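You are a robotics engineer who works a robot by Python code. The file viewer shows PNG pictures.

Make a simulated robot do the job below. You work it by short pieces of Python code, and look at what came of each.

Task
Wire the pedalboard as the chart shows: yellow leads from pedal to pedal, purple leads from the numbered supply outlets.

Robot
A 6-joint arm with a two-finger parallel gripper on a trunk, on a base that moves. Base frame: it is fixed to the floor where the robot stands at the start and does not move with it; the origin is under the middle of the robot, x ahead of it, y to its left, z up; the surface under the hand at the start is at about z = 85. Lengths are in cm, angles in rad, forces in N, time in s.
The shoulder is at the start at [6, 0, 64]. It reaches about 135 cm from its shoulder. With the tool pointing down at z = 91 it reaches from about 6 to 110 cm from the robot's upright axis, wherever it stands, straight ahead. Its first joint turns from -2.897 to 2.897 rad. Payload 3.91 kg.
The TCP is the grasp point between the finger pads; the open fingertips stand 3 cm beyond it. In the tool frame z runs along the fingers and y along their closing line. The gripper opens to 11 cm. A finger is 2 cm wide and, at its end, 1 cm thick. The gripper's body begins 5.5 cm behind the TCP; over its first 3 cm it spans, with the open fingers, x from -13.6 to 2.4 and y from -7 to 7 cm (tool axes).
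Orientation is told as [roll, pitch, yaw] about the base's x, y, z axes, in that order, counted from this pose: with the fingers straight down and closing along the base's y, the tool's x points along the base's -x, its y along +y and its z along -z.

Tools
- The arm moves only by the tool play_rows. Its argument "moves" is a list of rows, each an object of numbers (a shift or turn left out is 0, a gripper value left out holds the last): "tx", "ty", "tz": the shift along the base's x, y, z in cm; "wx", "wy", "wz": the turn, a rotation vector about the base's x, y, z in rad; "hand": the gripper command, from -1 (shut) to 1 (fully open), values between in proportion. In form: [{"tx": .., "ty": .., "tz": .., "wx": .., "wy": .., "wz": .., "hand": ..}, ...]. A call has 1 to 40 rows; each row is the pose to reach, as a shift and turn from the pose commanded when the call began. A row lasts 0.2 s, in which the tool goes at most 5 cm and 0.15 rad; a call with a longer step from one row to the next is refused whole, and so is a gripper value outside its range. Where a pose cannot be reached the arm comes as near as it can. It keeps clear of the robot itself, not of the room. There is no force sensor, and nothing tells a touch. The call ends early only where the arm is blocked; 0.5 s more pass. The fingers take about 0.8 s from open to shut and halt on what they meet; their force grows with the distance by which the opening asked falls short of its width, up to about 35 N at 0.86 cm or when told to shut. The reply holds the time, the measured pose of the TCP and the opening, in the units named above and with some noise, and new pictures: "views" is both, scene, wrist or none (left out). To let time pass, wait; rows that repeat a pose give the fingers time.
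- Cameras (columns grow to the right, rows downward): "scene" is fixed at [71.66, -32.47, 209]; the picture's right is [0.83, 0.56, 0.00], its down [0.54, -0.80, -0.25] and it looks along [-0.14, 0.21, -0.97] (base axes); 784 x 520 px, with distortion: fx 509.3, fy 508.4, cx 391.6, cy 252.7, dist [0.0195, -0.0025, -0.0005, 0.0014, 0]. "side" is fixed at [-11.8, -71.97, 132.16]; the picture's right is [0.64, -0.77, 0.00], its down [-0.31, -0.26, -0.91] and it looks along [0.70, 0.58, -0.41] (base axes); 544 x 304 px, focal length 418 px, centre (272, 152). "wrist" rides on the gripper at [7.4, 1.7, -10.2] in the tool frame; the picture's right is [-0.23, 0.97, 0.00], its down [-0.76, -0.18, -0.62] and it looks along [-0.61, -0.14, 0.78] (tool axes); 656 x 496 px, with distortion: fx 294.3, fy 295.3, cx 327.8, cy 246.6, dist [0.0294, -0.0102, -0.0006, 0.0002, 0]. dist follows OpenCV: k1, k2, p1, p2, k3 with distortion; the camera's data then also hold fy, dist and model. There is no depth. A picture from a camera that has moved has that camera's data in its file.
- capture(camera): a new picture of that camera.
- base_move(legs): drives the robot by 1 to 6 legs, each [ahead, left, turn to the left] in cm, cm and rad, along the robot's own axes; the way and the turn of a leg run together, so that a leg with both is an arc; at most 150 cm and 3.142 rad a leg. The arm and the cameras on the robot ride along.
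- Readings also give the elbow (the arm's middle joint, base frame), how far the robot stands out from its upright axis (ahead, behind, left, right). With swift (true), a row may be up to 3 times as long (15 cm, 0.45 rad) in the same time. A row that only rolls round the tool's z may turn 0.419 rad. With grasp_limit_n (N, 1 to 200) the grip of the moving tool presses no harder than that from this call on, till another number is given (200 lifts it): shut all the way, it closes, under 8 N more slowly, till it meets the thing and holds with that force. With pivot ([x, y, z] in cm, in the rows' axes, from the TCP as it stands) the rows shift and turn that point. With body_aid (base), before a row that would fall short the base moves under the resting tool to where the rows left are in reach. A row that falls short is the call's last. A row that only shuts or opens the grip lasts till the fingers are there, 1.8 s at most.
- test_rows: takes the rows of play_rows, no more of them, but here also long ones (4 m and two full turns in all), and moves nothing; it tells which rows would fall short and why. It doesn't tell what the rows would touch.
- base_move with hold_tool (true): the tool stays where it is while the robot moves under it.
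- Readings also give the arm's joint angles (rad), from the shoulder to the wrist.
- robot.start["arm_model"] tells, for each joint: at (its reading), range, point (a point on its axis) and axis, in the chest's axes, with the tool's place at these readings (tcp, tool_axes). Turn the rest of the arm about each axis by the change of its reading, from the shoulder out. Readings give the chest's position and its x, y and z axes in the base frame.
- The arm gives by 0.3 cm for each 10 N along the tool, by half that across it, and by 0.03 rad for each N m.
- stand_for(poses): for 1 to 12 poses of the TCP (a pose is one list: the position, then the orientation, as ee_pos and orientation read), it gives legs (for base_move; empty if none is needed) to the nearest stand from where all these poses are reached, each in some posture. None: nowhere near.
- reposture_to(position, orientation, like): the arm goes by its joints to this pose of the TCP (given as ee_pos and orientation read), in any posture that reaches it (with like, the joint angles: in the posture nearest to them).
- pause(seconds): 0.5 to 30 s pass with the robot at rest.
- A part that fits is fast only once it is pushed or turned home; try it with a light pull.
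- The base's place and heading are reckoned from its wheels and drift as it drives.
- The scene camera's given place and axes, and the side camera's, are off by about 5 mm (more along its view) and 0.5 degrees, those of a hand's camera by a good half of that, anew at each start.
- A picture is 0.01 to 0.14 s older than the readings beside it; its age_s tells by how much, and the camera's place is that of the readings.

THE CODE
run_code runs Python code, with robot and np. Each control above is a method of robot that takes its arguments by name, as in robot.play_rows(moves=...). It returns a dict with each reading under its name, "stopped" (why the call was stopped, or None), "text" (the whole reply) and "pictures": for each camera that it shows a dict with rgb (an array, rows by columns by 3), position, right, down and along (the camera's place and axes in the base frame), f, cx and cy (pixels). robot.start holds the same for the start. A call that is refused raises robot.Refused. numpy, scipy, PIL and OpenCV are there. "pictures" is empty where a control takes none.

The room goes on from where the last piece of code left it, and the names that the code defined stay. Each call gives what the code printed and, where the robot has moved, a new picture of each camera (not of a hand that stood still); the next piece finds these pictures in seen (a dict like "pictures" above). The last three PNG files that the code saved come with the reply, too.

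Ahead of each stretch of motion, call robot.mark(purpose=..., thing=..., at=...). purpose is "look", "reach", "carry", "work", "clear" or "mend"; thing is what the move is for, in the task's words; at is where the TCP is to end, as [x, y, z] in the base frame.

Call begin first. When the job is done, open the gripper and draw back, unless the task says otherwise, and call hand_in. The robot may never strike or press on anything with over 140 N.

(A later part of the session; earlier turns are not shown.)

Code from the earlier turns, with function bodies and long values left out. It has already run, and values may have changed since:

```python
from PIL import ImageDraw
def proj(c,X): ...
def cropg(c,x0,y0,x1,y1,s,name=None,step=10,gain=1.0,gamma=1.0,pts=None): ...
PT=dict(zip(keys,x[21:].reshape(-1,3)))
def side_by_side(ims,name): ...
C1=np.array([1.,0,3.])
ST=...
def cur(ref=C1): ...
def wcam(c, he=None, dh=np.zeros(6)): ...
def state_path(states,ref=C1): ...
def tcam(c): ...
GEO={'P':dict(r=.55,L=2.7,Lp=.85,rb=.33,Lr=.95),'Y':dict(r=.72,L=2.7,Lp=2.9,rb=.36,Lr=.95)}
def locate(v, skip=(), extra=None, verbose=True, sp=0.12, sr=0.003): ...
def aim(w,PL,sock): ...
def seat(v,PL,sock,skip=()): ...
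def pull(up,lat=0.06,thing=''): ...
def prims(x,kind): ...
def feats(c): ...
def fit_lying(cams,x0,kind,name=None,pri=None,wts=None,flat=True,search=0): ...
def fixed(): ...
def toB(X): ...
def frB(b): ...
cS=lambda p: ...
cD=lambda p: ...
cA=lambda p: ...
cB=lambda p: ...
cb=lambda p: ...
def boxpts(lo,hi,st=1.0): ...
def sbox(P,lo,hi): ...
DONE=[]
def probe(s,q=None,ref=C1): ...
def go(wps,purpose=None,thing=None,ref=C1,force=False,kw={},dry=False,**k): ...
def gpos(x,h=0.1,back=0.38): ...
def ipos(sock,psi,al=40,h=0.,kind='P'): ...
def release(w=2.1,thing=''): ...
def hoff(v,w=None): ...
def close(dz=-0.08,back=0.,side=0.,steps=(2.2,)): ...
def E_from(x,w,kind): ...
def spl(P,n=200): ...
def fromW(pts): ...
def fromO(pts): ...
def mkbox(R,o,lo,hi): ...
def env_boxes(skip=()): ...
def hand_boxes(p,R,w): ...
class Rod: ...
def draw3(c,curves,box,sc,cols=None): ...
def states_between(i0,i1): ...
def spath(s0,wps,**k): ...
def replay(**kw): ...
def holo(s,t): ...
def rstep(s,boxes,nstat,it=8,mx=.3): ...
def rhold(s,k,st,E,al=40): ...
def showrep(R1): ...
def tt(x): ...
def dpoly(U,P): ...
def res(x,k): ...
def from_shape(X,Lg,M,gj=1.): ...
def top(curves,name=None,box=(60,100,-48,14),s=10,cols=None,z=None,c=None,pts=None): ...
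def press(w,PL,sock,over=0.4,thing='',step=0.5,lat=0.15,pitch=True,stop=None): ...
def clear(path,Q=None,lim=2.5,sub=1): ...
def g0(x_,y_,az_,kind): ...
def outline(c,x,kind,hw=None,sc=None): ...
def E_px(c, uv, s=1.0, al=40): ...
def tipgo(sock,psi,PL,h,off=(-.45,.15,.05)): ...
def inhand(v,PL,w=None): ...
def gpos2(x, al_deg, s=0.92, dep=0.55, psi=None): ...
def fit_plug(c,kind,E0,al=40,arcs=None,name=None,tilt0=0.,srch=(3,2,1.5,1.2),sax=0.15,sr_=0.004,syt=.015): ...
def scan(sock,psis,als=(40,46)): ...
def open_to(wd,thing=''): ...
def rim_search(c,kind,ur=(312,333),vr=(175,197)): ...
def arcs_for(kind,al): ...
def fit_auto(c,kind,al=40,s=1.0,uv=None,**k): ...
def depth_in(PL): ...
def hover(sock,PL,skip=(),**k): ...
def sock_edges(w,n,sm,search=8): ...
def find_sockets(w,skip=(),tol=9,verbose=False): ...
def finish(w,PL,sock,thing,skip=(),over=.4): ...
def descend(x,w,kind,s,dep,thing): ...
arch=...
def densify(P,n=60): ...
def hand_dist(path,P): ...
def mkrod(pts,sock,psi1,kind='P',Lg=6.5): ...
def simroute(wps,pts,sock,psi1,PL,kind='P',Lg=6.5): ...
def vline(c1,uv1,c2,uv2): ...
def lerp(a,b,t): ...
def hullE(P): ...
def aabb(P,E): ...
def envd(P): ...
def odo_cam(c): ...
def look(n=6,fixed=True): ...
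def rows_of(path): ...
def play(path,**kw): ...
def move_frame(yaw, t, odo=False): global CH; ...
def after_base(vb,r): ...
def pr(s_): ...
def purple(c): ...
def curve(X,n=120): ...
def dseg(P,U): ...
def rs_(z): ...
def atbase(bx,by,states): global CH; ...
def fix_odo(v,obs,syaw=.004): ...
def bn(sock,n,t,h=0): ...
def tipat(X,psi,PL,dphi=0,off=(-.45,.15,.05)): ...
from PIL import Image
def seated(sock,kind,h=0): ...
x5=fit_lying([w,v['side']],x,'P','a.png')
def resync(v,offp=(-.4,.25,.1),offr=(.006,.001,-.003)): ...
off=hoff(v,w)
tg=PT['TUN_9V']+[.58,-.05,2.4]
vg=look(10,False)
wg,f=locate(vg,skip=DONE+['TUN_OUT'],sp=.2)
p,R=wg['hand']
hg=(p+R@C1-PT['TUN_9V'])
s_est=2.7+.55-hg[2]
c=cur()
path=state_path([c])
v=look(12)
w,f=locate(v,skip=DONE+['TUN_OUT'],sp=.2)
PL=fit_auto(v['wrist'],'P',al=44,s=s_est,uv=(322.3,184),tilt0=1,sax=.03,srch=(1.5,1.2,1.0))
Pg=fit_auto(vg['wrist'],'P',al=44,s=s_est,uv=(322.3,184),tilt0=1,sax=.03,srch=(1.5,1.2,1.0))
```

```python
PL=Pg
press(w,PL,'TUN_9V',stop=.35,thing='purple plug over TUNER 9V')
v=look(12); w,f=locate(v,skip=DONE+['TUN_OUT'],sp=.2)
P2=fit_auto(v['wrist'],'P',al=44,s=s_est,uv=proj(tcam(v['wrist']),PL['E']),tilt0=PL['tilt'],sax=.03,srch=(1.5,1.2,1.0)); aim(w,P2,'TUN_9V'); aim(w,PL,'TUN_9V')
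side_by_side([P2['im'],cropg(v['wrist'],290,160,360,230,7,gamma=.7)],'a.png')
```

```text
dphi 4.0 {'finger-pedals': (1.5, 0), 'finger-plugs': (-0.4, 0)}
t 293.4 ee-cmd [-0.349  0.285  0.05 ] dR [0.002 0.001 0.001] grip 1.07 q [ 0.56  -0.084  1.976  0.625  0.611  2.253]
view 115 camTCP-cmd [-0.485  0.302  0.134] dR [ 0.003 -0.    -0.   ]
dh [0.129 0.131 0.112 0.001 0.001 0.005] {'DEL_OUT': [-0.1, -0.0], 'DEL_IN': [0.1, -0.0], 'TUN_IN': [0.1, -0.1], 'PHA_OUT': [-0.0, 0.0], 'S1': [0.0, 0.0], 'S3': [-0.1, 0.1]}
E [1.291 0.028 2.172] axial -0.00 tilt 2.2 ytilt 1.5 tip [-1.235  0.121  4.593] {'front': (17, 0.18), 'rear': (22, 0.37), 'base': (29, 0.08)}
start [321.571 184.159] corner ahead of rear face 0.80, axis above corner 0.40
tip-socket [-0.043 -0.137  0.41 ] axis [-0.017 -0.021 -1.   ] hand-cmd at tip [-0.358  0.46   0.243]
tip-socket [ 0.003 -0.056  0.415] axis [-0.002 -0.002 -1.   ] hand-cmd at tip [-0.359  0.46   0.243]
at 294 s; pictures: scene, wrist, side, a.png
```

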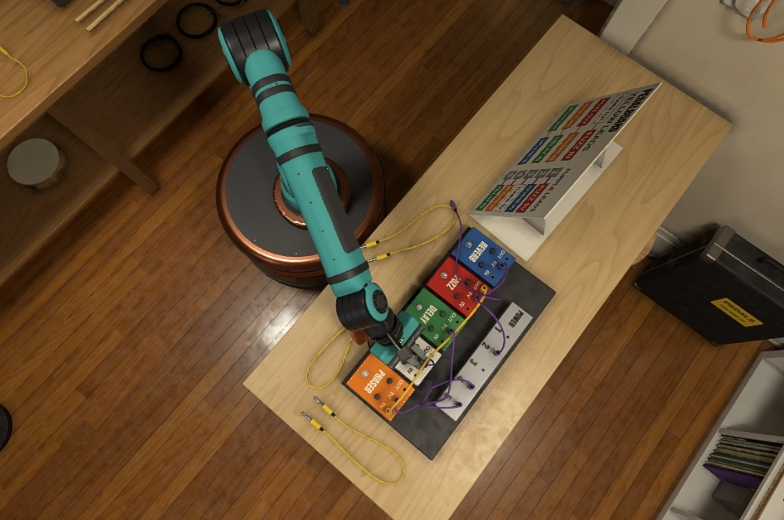

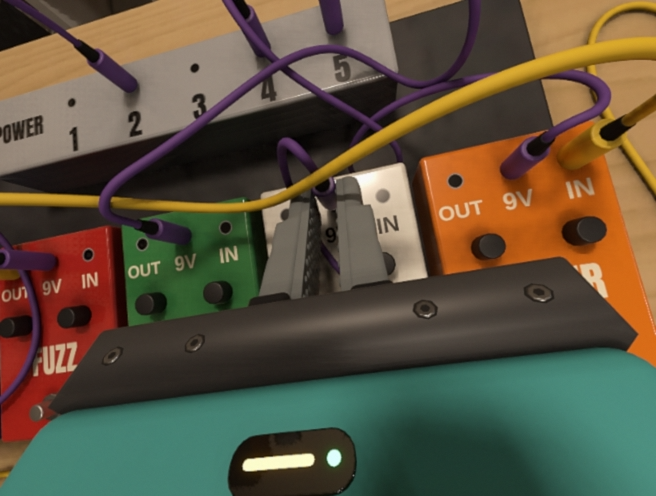

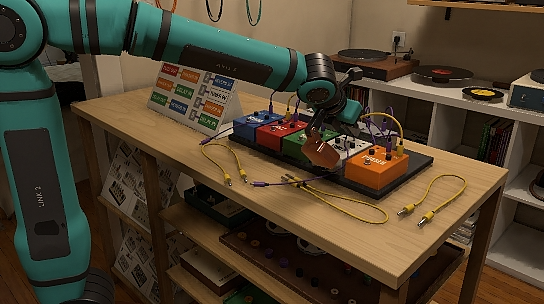

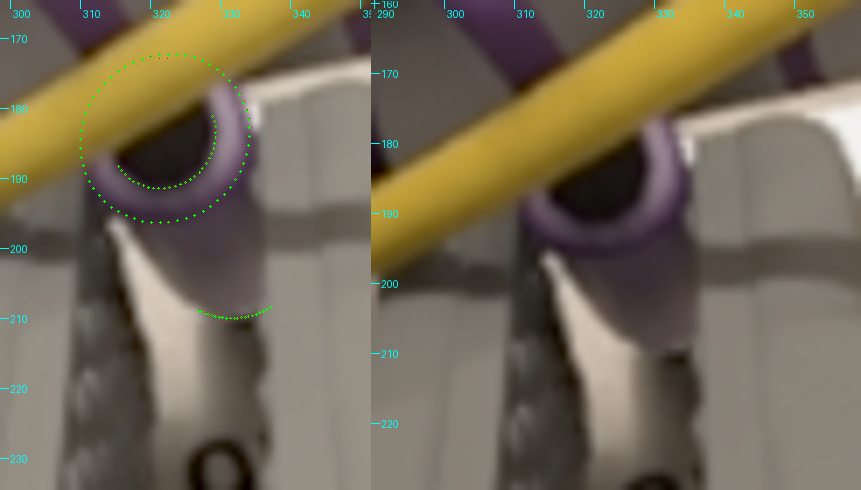

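```python
press(w,PL,'TUN_9V',thing='purple lead into TUNER 9V',step=.4,over=.5)
v=look(12); d=seat(v,PL,'TUN_9V',DONE+['TUN_OUT']); p,R=v['w']['hand']; print('C1',p+R@C1-PT['TUN_9V'])
P2=fit_auto(v['wrist'],'P',al=44,s=s_est,uv=proj(tcam(v['wrist']),PL['E']),tilt0=PL['tilt'],sax=.03,srch=(1.5,1.2,1.0)); seat(v,P2,'TUN_9V',DONE+['TUN_OUT'])
side_by_side([P2['im'],cropg(v['wrist'],290,160,360,230,7,gamma=.7)],'a.png')
```

```text
dphi 0.1 {'copper-pedals': (1.4, 1), 'finger-pedals': (-0.3, 1), 'finger-knobs': (0.6, 1), 'finger-plugs': (-0.4, 0)}
t 295.0 ee-cmd [-0.492  0.274  0.75 ] dR [ 0.    -0.013  0.   ] grip 1.07 q [ 0.56  -0.082  1.998  0.665  0.581  2.211]
view 116 camTCP-cmd [-0.574  0.24   0.683] dR [ 0.001 -0.012 -0.001]
n 7 front face - socket [-0.034 -0.007  0.1  ] axis [ 0.011 -0.003 -1.   ] hand-cmd [-0.466  0.454  0.843]
C1 [ 0.338 -0.009  2.01 ]
E [1.302 0.023 2.187] axial 0.00 tilt 3.1 ytilt -0.1 tip [-1.262  0.018  4.571] {'front': (19, 0.09), 'rear': (29, 0.35), 'base': (29, 0.09)}
start [321.571 184.159] corner ahead of rear face 0.79, axis above corner 0.39
n 7 front face - socket [-0.084  0.01   0.091] axis [-0.016  0.006 -1.   ] hand-cmd [-0.466  0.454  0.843]
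at 295 s; pictures: scene, wrist, side, a.png
```

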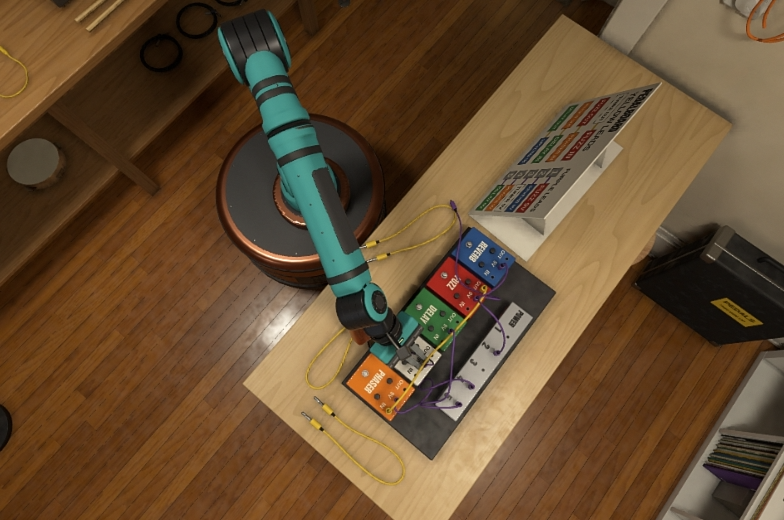

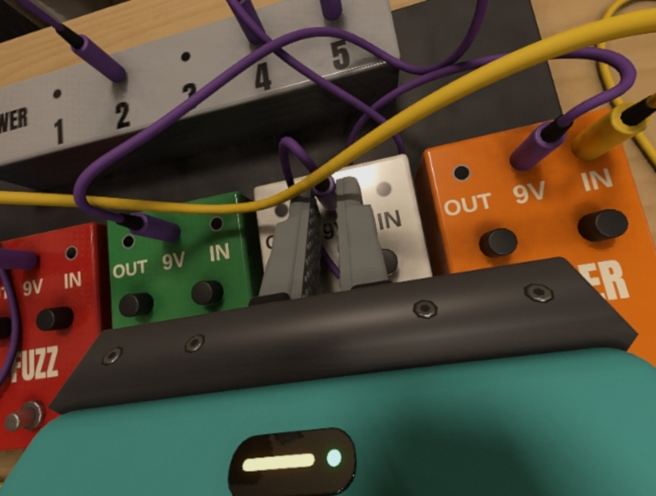

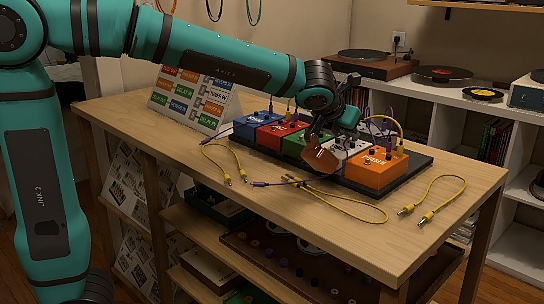

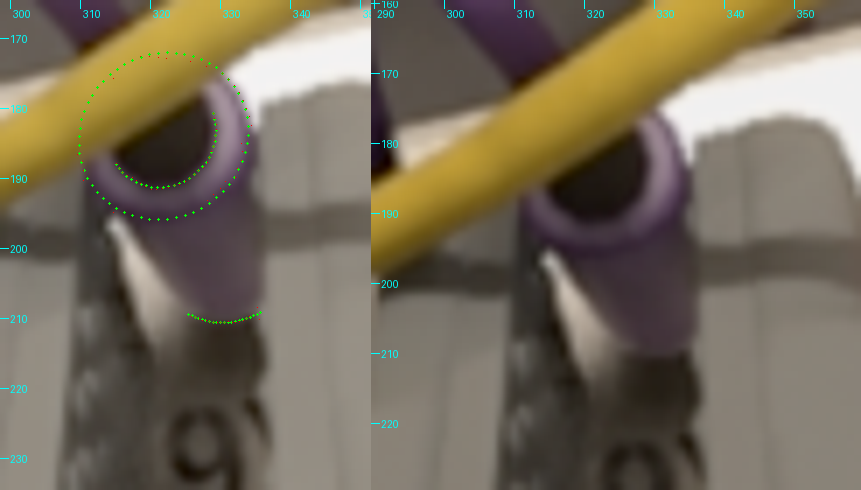

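```python
d0=d.copy()
pull(.85,lat=.12,thing='purple lead in TUNER 9V, light pull'); v=look(12,False); d2=seat(v,PL,'TUN_9V',DONE+['TUN_OUT'])
p,R=v['w']['hand']; F=PL['E']+PL['a']*2.7
print('hand-cmd z %.2f, rise %.2f'%((p+R@F-(ST['p']+ST['R']@F))[2],d2[2]-d0[2]), 'C1',(p+R@C1)-PT['TUN_9V'])
cropg(v['wrist'],290,160,360,230,7,'a.png',gamma=.7,step=10)
```

```text
t 295.7 ee-cmd [-0.342  0.255 -0.06 ] dR [ 0.002  0.002 -0.001] grip 1.07 q [ 0.559 -0.082  1.993  0.641  0.593  2.234]
view 117 camTCP-cmd [-0.49   0.201 -0.1  ] dR [0.004 0.004 0.001]
n 7 front face - socket [-0.051 -0.008  0.108] axis [-0.005 -0.001 -1.   ] hand-cmd [-0.364  0.445  0.002]
hand-cmd z 0.00, rise 0.01 C1 [ 0.351 -0.013  2.012]
at 297 s; pictures: scene, wrist, side, a.png
```

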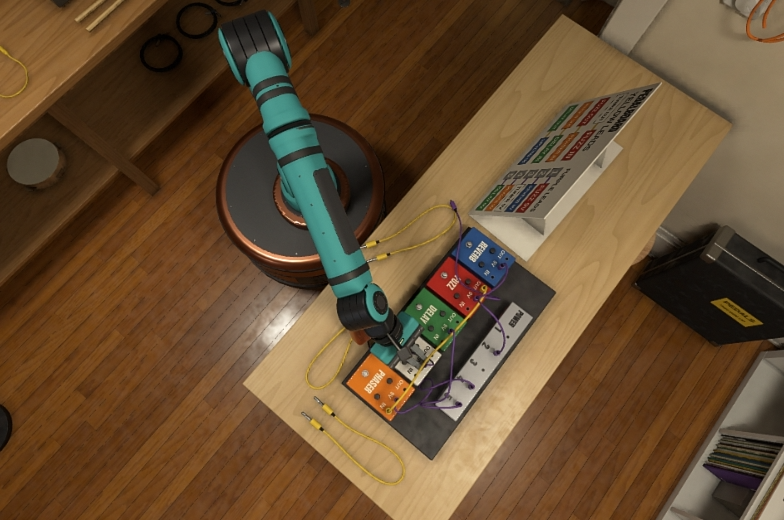

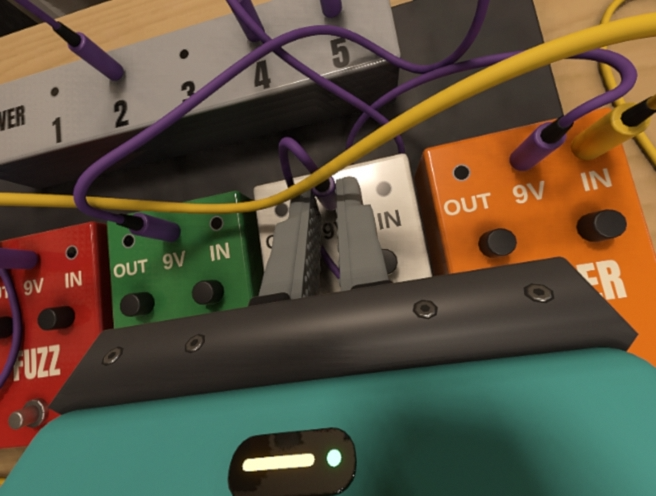

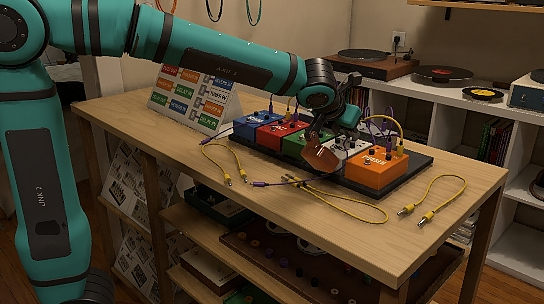

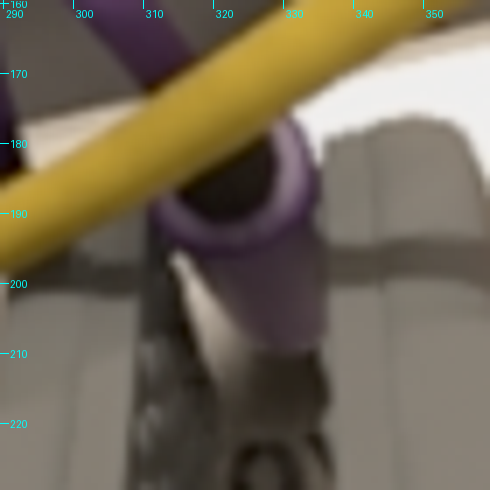

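```python
c=cur(); c[2]-=.25; c[5]=2.0; path=state_path([c]); robot.mark(purpose='clear',thing='purple plug in TUNER 9V',at=[float(t) for t in path[-1][0]]); play(path)
v=look(12); w,f=locate(v,skip=DONE+['TUN_OUT'],sp=.2); print('off',hoff(v,w))
side_by_side([outline(w,np.r_[PT['TUN_9V']+[0,0,1.35],0,-90],'P',hw=30,sc=9),outline(w,np.r_[PT['TUN_9V']+[0,0,1.9],0,-90],'P',hw=30,sc=9)],'a.png')
```

```text
t 298.3 ee-cmd [-0.372  0.345  0.11 ] dR [ 0.004  0.005 -0.001] grip 1.97 q [ 0.56  -0.08   1.993  0.635  0.599  2.239]
view 118 camTCP-cmd [-0.44   0.209  0.065] dR [0.004 0.007 0.002]
dh [-0.016  0.236  0.194  0.001 -0.     0.002] {'FUZ_IN': [0.0, 0.1], 'DEL_IN': [-0.0, -0.0], 'TUN_IN': [0.1, -0.1], 'PHA_OUT': [-0.0, 0.0], 'S1': [-0.0, -0.1], 'S3': [-0.0, 0.1]}
off [-0.464  0.464  0.24 ]
at 298 s; pictures: scene, wrist, side, a.png
```

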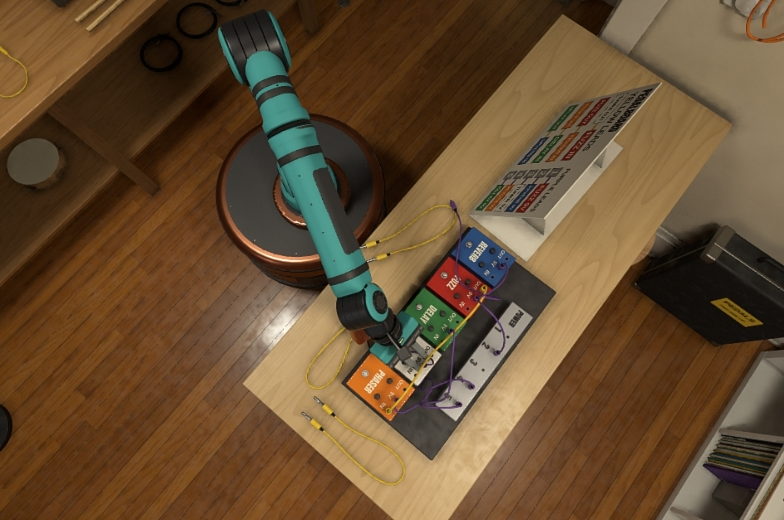

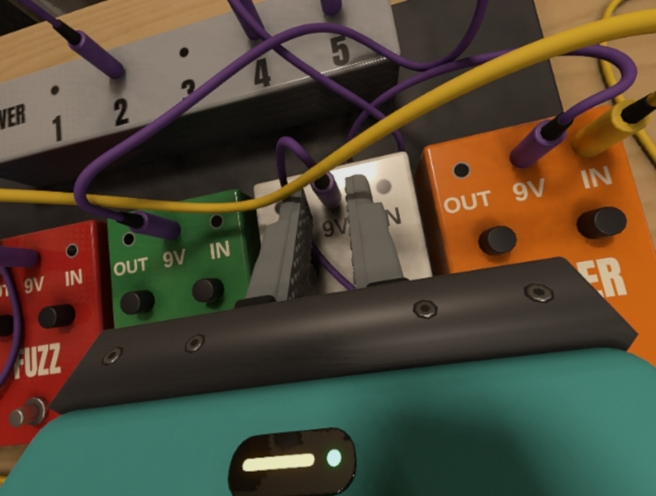

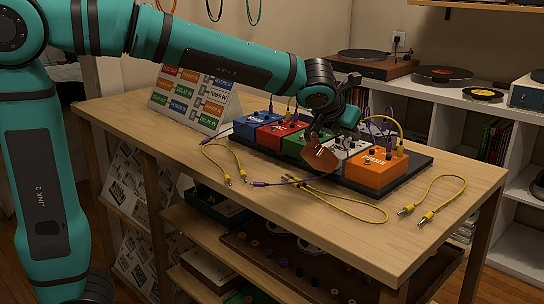

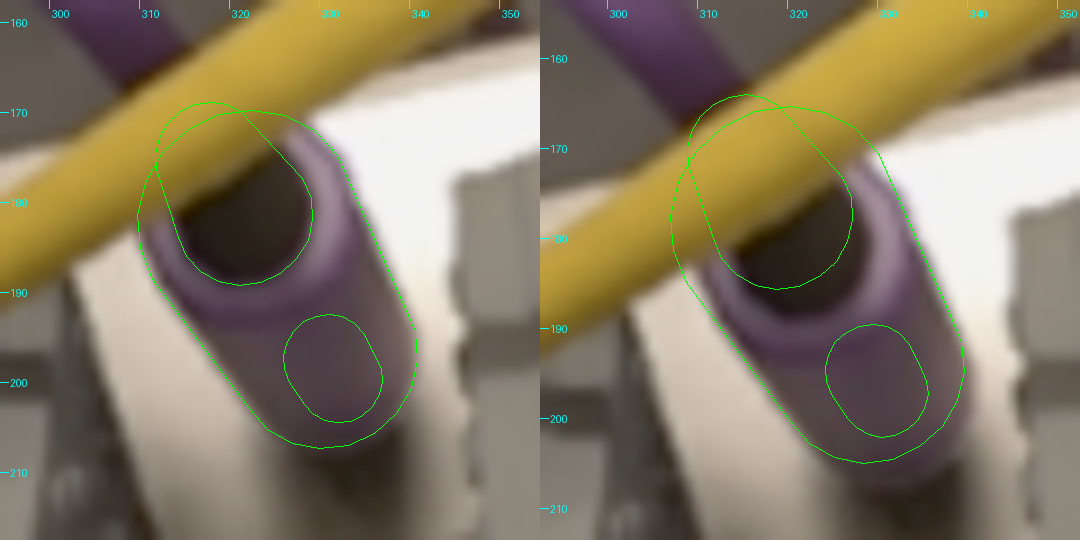

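```python
KIND=lambda s_:'P' if s_.endswith('9V') or s_.startswith('S') else 'Y'
def seatview(c,socks,name,hs=(0,),sc=None,px=330):
    rows=[]
    for h in hs:
        ims=[]
        for s_ in socks:
            xx=np.r_[PT[s_]+[0,0,1.35+h],0,-90]; k=KIND(s_); prs=prims(xx,k); P=proj(c,np.concatenate([p for kk,p in prs[:3]]))
            uv=proj(c,PT[s_]); 
            if not(5<uv[0]<c['rgb'].shape[1]-5 and 5<uv[1]<c['rgb'].shape[0]-5): continue
            bar=[p for kk,p in prs[:3]]; Pb=proj(c,np.array([PT[s_],PT[s_]+[0,0,3.2]])); ce=Pb.mean(0); scl=c['f']/((PT[s_]-c['position'])@c['along']); hw=int(np.ptp(Pb,axis=0).max()/2+scl*1.1+3)
            x0_,y0_=int(max(ce[0]-hw,0)),int(max(ce[1]-hw,0)); z=max(2,int(round(px/(2*hw))))
            im=cropg(c,x0_,y0_,min(x0_+2*hw,c['rgb'].shape[1]),min(y0_+2*hw,c['rgb'].shape[0]),z,gamma=.6,step=0); dr=ImageDraw.Draw(im)
            th=np.linspace(0,2*np.pi,60); r=GEO[k]['r']
            for zz in (0,2.7):
                Q=(proj(c,PT[s_]+np.c_[r*np.cos(th),r*np.sin(th),0*th+zz+h])-[x0_,y0_]+.5)*z
                for q in Q: dr.ellipse([q[0]-.7,q[1]-.7,q[0]+.7,q[1]+.7],fill=(0,255,0))
            dr.text((3,3),s_,fill=(0,255,255)); ims.append(im)
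        rows.append(ims)
    ims=[i for r_ in rows for i in r_]; n=min(4,len(ims)); H=max(i.height for i in ims); W=max(i.width for i in ims)
    I=Image.new('RGB',(W*n,H*(-(-len(ims)//n))))
    for j,i in enumerate(ims): I.paste(i,((j%n)*W,(j//n)*H))
    I.save(name)
seatview(w,['TUN_9V','PHA_9V','PHA_IN','DEL_9V','FUZ_9V','S2','S4','S5'],'a.png')
```

```text
at 298 s; pictures: a.png
```

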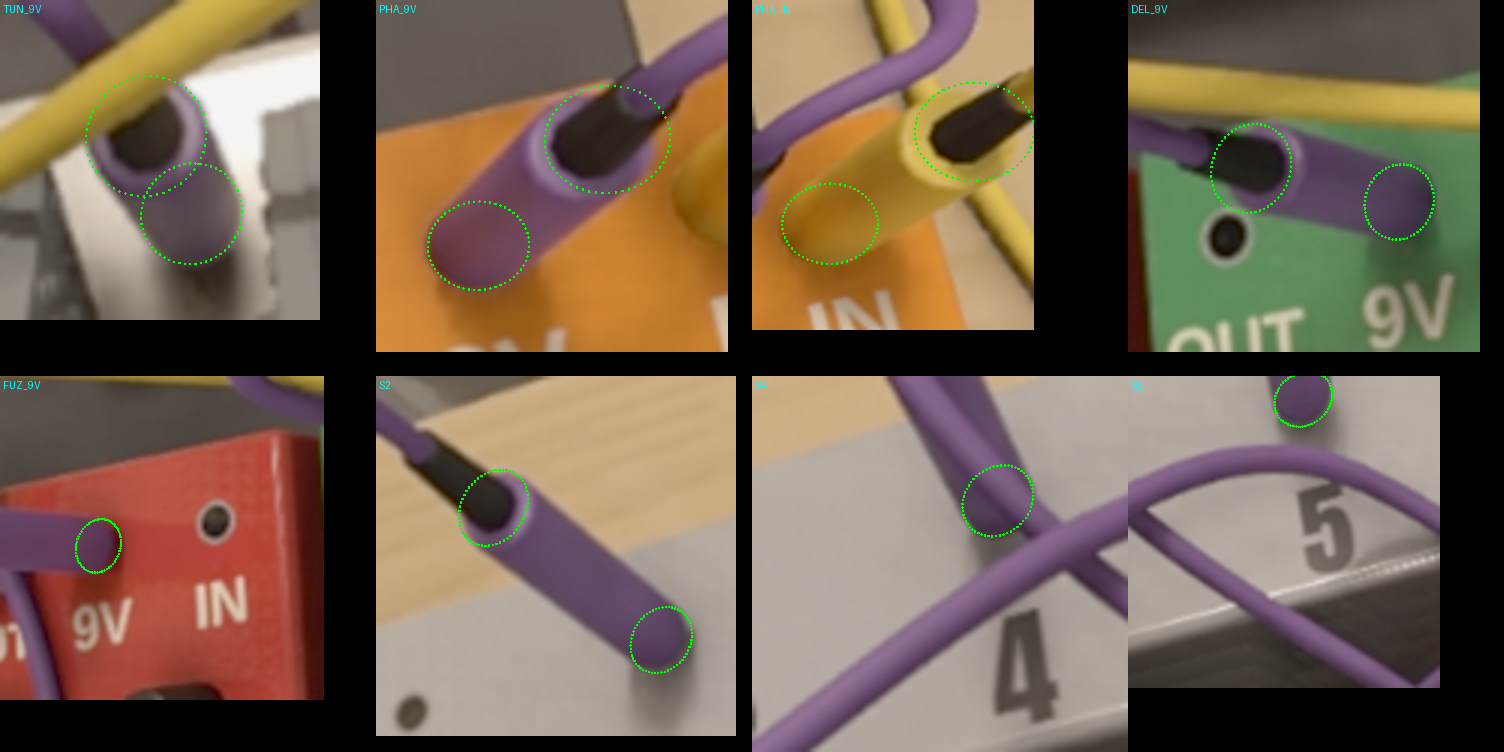

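```python
x=x5.copy()
c=cur(); tz=ST['R'][:,2]
g=gpos2(x,40,s=.92,dep=.47)-np.array([-.4,.3,.1])
wps=[np.r_[c[:3]-tz*3.0+[0,0,.3],c[3],c[4],2.0], np.r_[c[:3]-tz*7+[-1,0,.5],c[3]+4,c[4]-5,2.0],
     np.r_[62,-22,101,-120,12,2.2], np.r_[54,-18,100,0,-12,3.2], np.r_[g[0]+.5,g[1]-.8,93,82,-37,3.3], np.r_[g+[0,0,2.8],105,-45,3.3]]
go(wps,'reach','other plug of the purple lead from TUNER 9V')
v=look(8); w=wcam(v['wrist']); print('off',hoff(v,w))
x=fit_lying([w],x,'P','a.png')
seatview(v['side'],['TUN_9V','PHA_9V','PHA_IN','S5'],'b.png')
```

```text
rows 43 ikerr 0.00 margin [2.116 1.163 0.557 2.231 0.189 0.431] qend [ 0.693 -0.022  2.009  0.431  1.818 -2.571]
{'finger-pedals': (1.6, 0), 'finger-knobs': (1.1, 0), 'finger-plugs': (0.1, 0)}
t 308.2 ee-cmd [-0.401  0.265  0.151] dR [-0.001  0.001 -0.003] grip 3.19 q [ 0.696 -0.038  2.019  0.429  1.82  -2.571]
view 119 camTCP-cmd [-0.394  0.172  0.29 ] dR [-0.     0.001 -0.005]
off [-0.389  0.173  0.29 ]
plug [ 51.23  -15.162  85.682 123.705  -1.335]
at 308 s; pictures: scene, wrist, side, a.png, b.png
```

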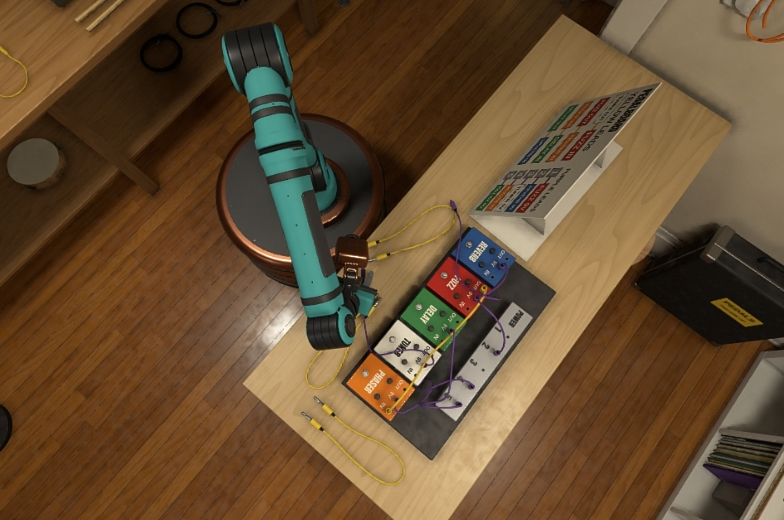

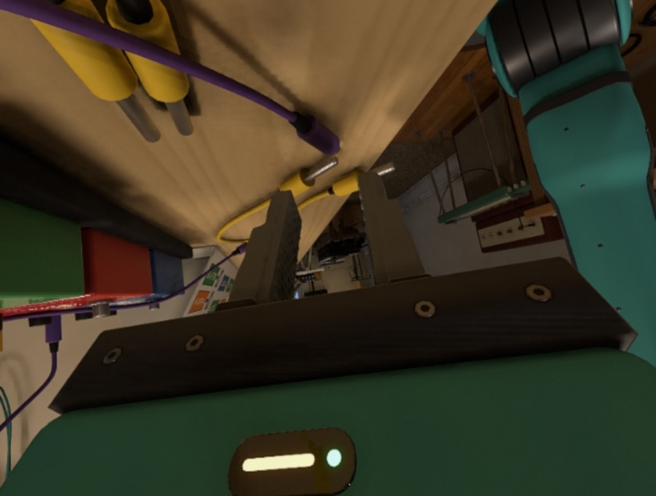

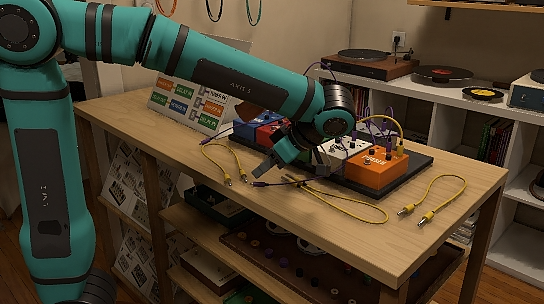

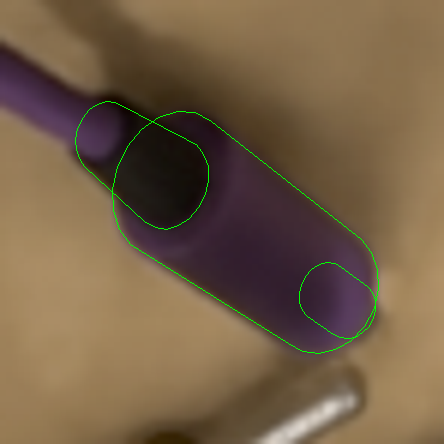

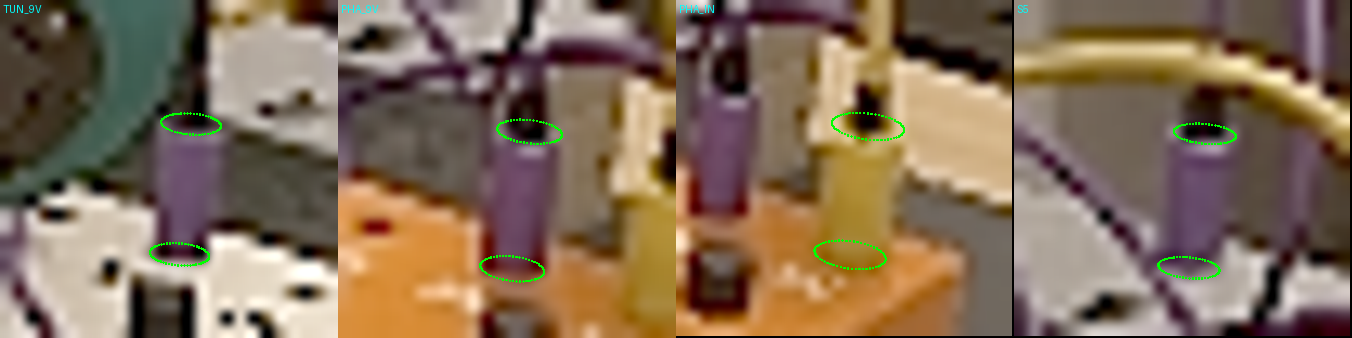

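```python
x[2]=85.76
v2,im=descend(x,w,'P',.9,.47,'other plug of the purple lead from TUNER 9V')
im.save('a.png'); print(hoff(v2), (lambda w_: w_['hand'][0]+w_['hand'][1]@C1)(wcam(v2['wrist'])))
```

```text
d [-0.029  0.343 -3.109]
rows 3 ikerr 0.01 margin [2.17  1.448 0.513 2.432 0.203 0.409] qend [ 0.689 -0.006  2.053  0.428  1.762 -2.593]
{'finger-table': (-0.2, 2)}
t 309.2 ee-cmd [-0.492  0.392  0.131] dR [ 0.     0.002 -0.001] grip 3.19 q [ 0.689 -0.024  2.065  0.428  1.766 -2.592]
view 120 camTCP-cmd [-0.319  0.347  0.357] dR [ 0.001  0.    -0.002]
[-0.316  0.351  0.358] [ 51.559 -15.366  85.369]
at 309 s; pictures: scene, wrist, side, a.png
```

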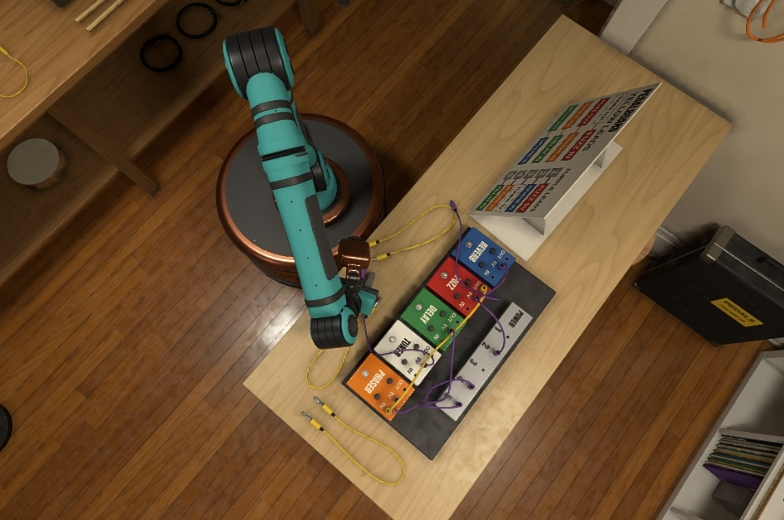

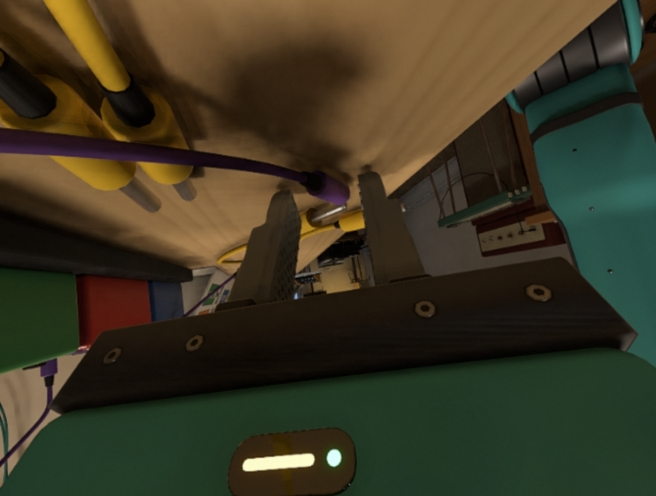

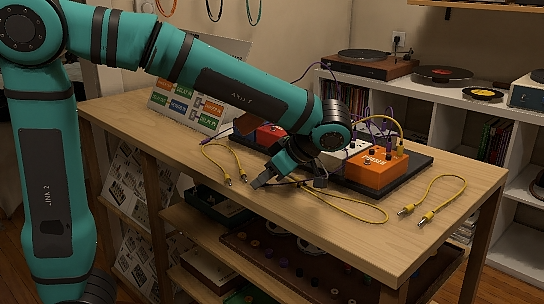

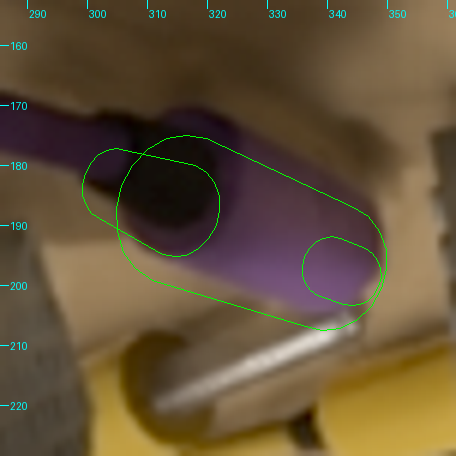

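```python
close(dz=-.17,back=.1,steps=(2.4,1.7))
v=look(8,False)
PL=fit_auto(v['wrist'],'P',al=44,s=.95,uv=(322,186),name='a.png')
cropg(v['wrist'],240,120,420,260,5,'b.png',gamma=.6)
```

```text
t 310.1 ee-cmd [-0.428  0.279  0.131] dR [ 0.001  0.005 -0.001] grip 1.05 q [ 0.691 -0.021  2.063  0.426  1.766 -2.592]
view 121 camTCP-cmd [-0.399  0.256  0.209] dR [ 0.002  0.001 -0.003]
E [ 1.336 -0.007  1.965] axial -0.03 tilt 1.8 ytilt -0.1 tip [-1.174 -0.015  4.405] {'front': (12, 0.26), 'rear': (43, 0.46), 'base': (29, 0.11)}
start (322, 186) corner ahead of rear face 0.98, axis above corner 0.51
at 310 s; pictures: scene, wrist, side, a.png, b.png
```

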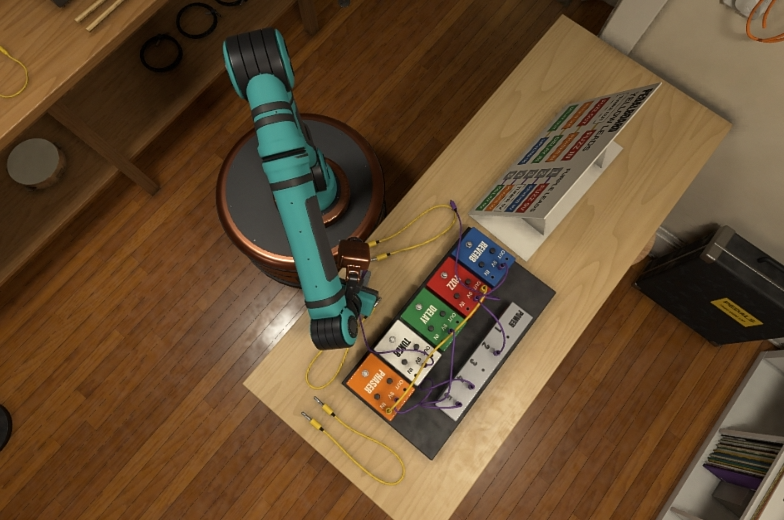

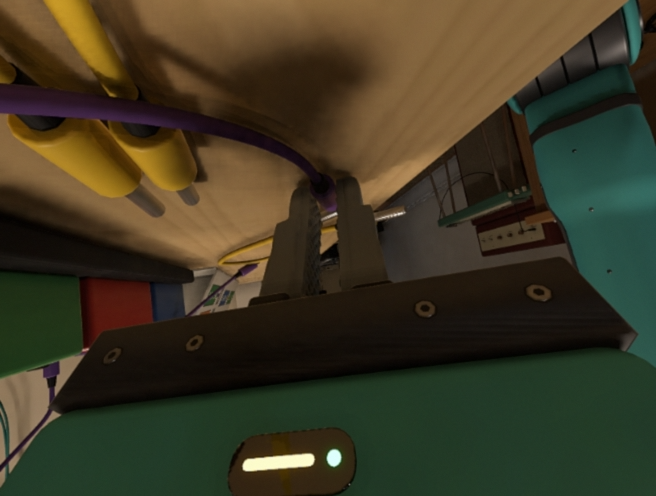

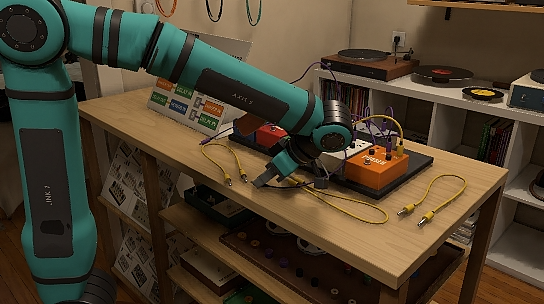

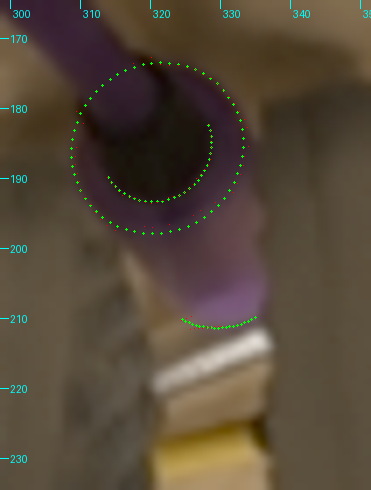

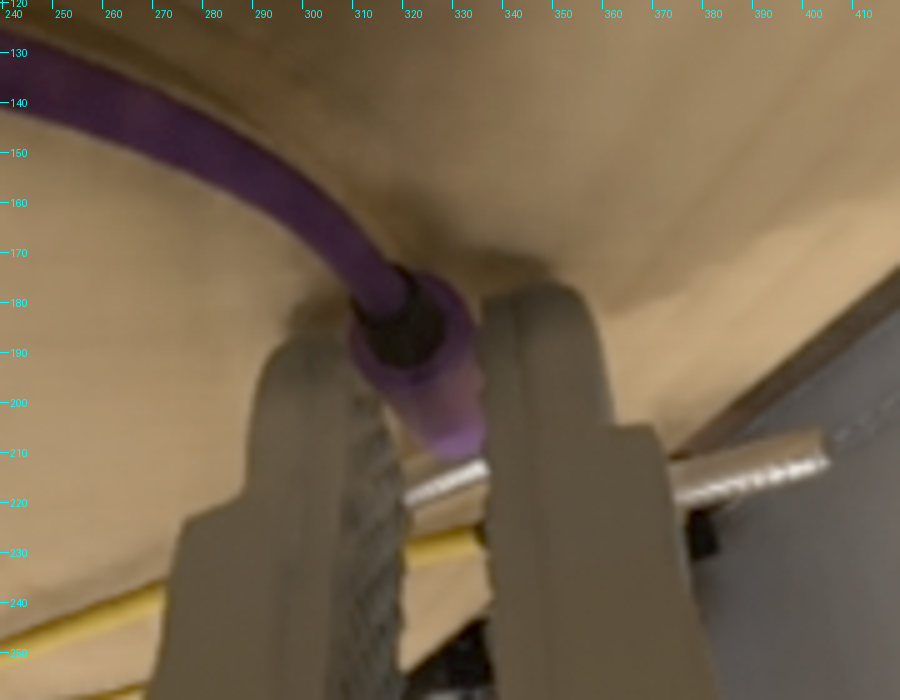

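```python
wps=[np.r_[53,-17,91.5,102,-37,0],np.r_[60,-21,102,92,-12,0],np.r_[75,-23.5,108,78,9,0],np.r_[90,-23.5,106.5,66,20,0]]
path=go(wps,dry=True); print(hand_dist(path,densify(arch)).min(0))
go(wps,'carry','purple lead from TUNER 9V to outlet 3')
v=look(8)
side_by_side([cropg(v['side'],290,70,430,180,6,gamma=.8,step=10),cropg(v['scene'],370,300,510,440,5,gamma=.8,step=20)],'a.png')
```

```text
rows 15 ikerr 0.00 margin [2.174 1.372 0.533 2.44  0.233 0.429] qend [ 0.232  0.426  1.006 -0.35   1.763 -1.449]
{'finger-table': (1.2, 0)}
[ 6.729  4.488 15.902  9.189]
rows 15 ikerr 0.00 margin [2.174 1.372 0.533 2.44  0.233 0.429] qend [ 0.232  0.426  1.006 -0.35   1.763 -1.449]
{'finger-table': (1.2, 0)}
t 313.7 ee-cmd [-0.486  0.167  0.163] dR [ 0.001 -0.001 -0.003] grip 1.05 q [ 0.232  0.403  1.03  -0.349  1.758 -1.445]
view 122 camTCP-cmd [-0.437  0.076  0.244] dR [ 0.002 -0.004 -0.003]
at 314 s; pictures: scene, wrist, side, a.png
```

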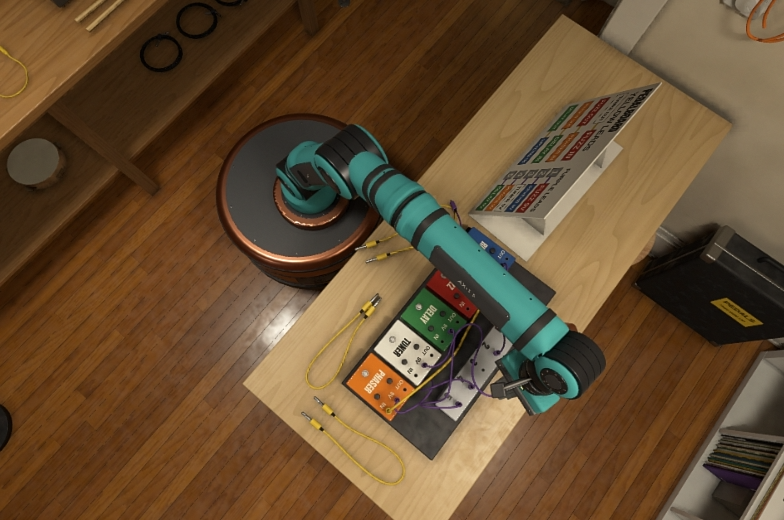

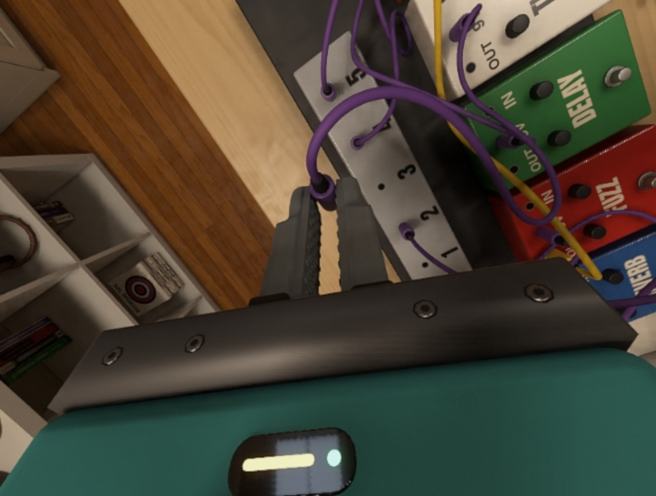

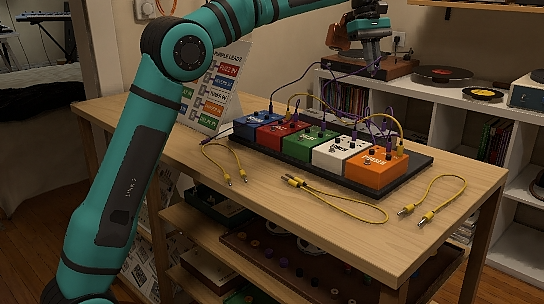

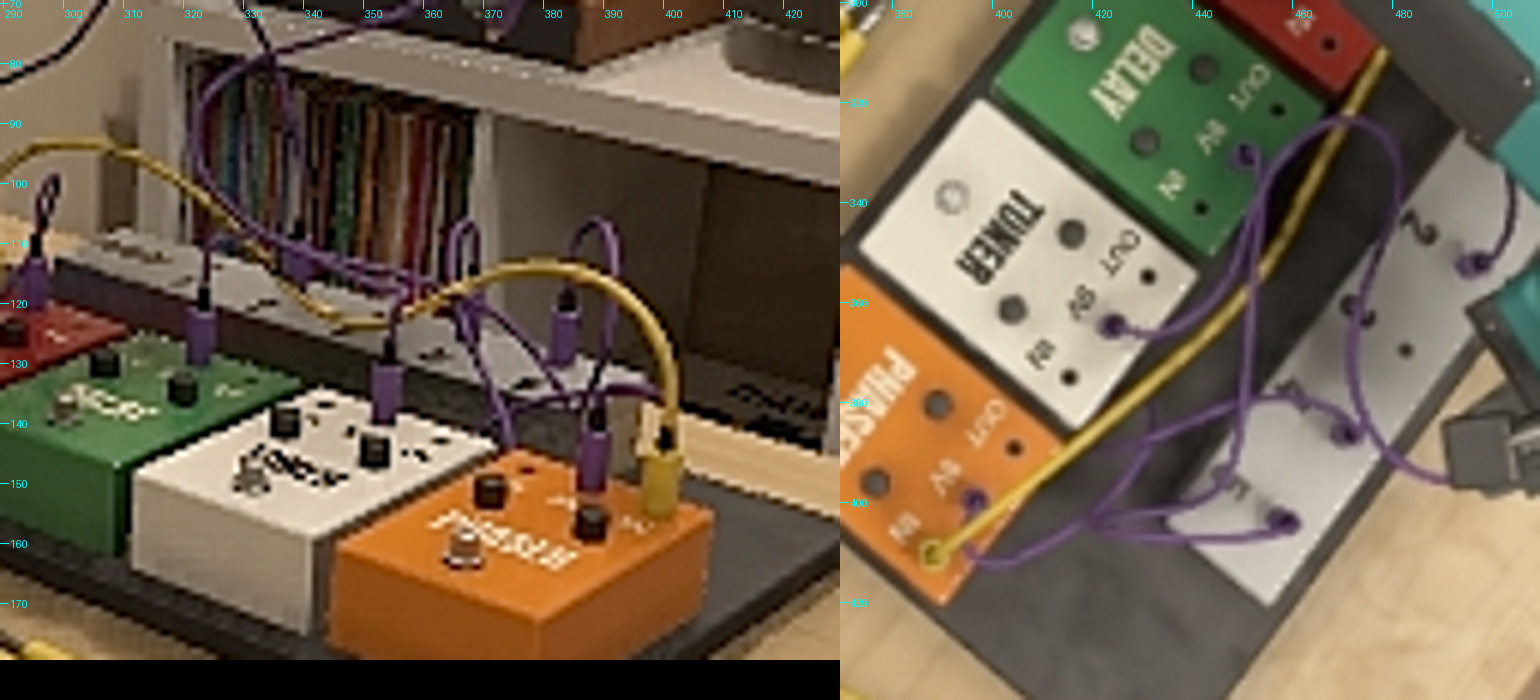

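```python
P2=fit_auto(v['wrist'],'P',al=44,s=.97,uv=proj(tcam(v['wrist']),PL['E']),tilt0=PL['tilt'],sax=.1,name='b.png'); PL=P2
e=tipgo('S3',46,PL,1.2,off=(-.45,.25,.2)); print(e)
wps=[np.r_[e[0]+1.5,e[1]-.8,104,55,30,0],np.r_[e[0]+.2,e[1]-.1,99.5,48,41,0],e]
path=go(wps,dry=True); print(hand_dist(path,densify(arch)).round(1))
```

```text
E [1.356 0.001 1.926] axial -0.05 tilt 0.9 ytilt 0.4 tip [-1.116  0.027  4.404] {'front': (21, 0.01), 'rear': (54, 0.12), 'base': (29, 0.1)}
start [320.768 185.417] corner ahead of rear face 1.02, axis above corner 0.51
[ 87.581 -19.375  95.127  46.     44.934   0.   ]
rows 7 ikerr 0.00 margin [2.645 1.574 0.979 2.222 0.101 1.602] qend [ 0.122  0.485  1.228 -0.64   1.893 -0.992]
{'finger-plugs': (0.9, 6), 'finger-supply': (2.1, 6)}
[[ 6.1  7.6 15.   8.4]
 [ 5.1  7.  13.1  6.8]
 [ 4.1  5.9 10.9  5.1]
 [ 2.6  4.9  8.7  3.9]
 [ 0.6  4.4  6.3  2.5]
 [ 0.7  4.6  4.9  1.8]
 [ 0.8  4.7  4.2  1.5]]
at 314 s; pictures: b.png
```

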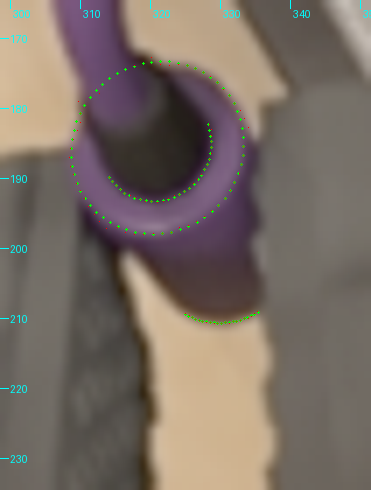

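```python
go(wps,'carry','purple lead from TUNER 9V to outlet 3')
v,w,P2=hover('S3',PL)
side_by_side([cropg(v['side'],270,70,430,180,5,gamma=.8,step=10),cropg(v['scene'],380,280,520,420,5,gamma=.8,step=20)],'b.png')
```

```text
rows 7 ikerr 0.00 margin [2.645 1.574 0.979 2.222 0.101 1.602] qend [ 0.122  0.485  1.228 -0.64   1.893 -0.992]
{'finger-plugs': (0.9, 6), 'finger-supply': (2.1, 6)}
t 315.8 ee-cmd [-0.316  0.396 -0.295] dR [-0.004  0.002  0.   ] grip 1.05 q [ 0.117  0.464  1.257 -0.641  1.887 -0.981]
view 123 camTCP-cmd [-0.347  0.382 -0.01 ] dR [-0.005 -0.     0.002]
E [ 1.361 -0.     1.954] axial 0.02 tilt 1.4 ytilt 0.4 tip [-1.133  0.024  4.41 ] {'front': (21, 0.02), 'rear': (48, 0.28), 'base': (29, 0.09)}
start [320.81  185.374] corner ahead of rear face 1.00, axis above corner 0.49
dh [-0.028  0.24   0.012  0.001  0.     0.001] {'FUZ_IN': [-0.1, -0.0], 'DEL_OUT': [0.2, -0.0], 'TUN_OUT': [-0.1, 0.1]}
tip-socket [0.088 0.357 0.992] axis [ 0.001  0.008 -1.   ] hand-cmd at tip [-0.369  0.603  0.008]
at 316 s; pictures: scene, wrist, side, a.png, b.png
```

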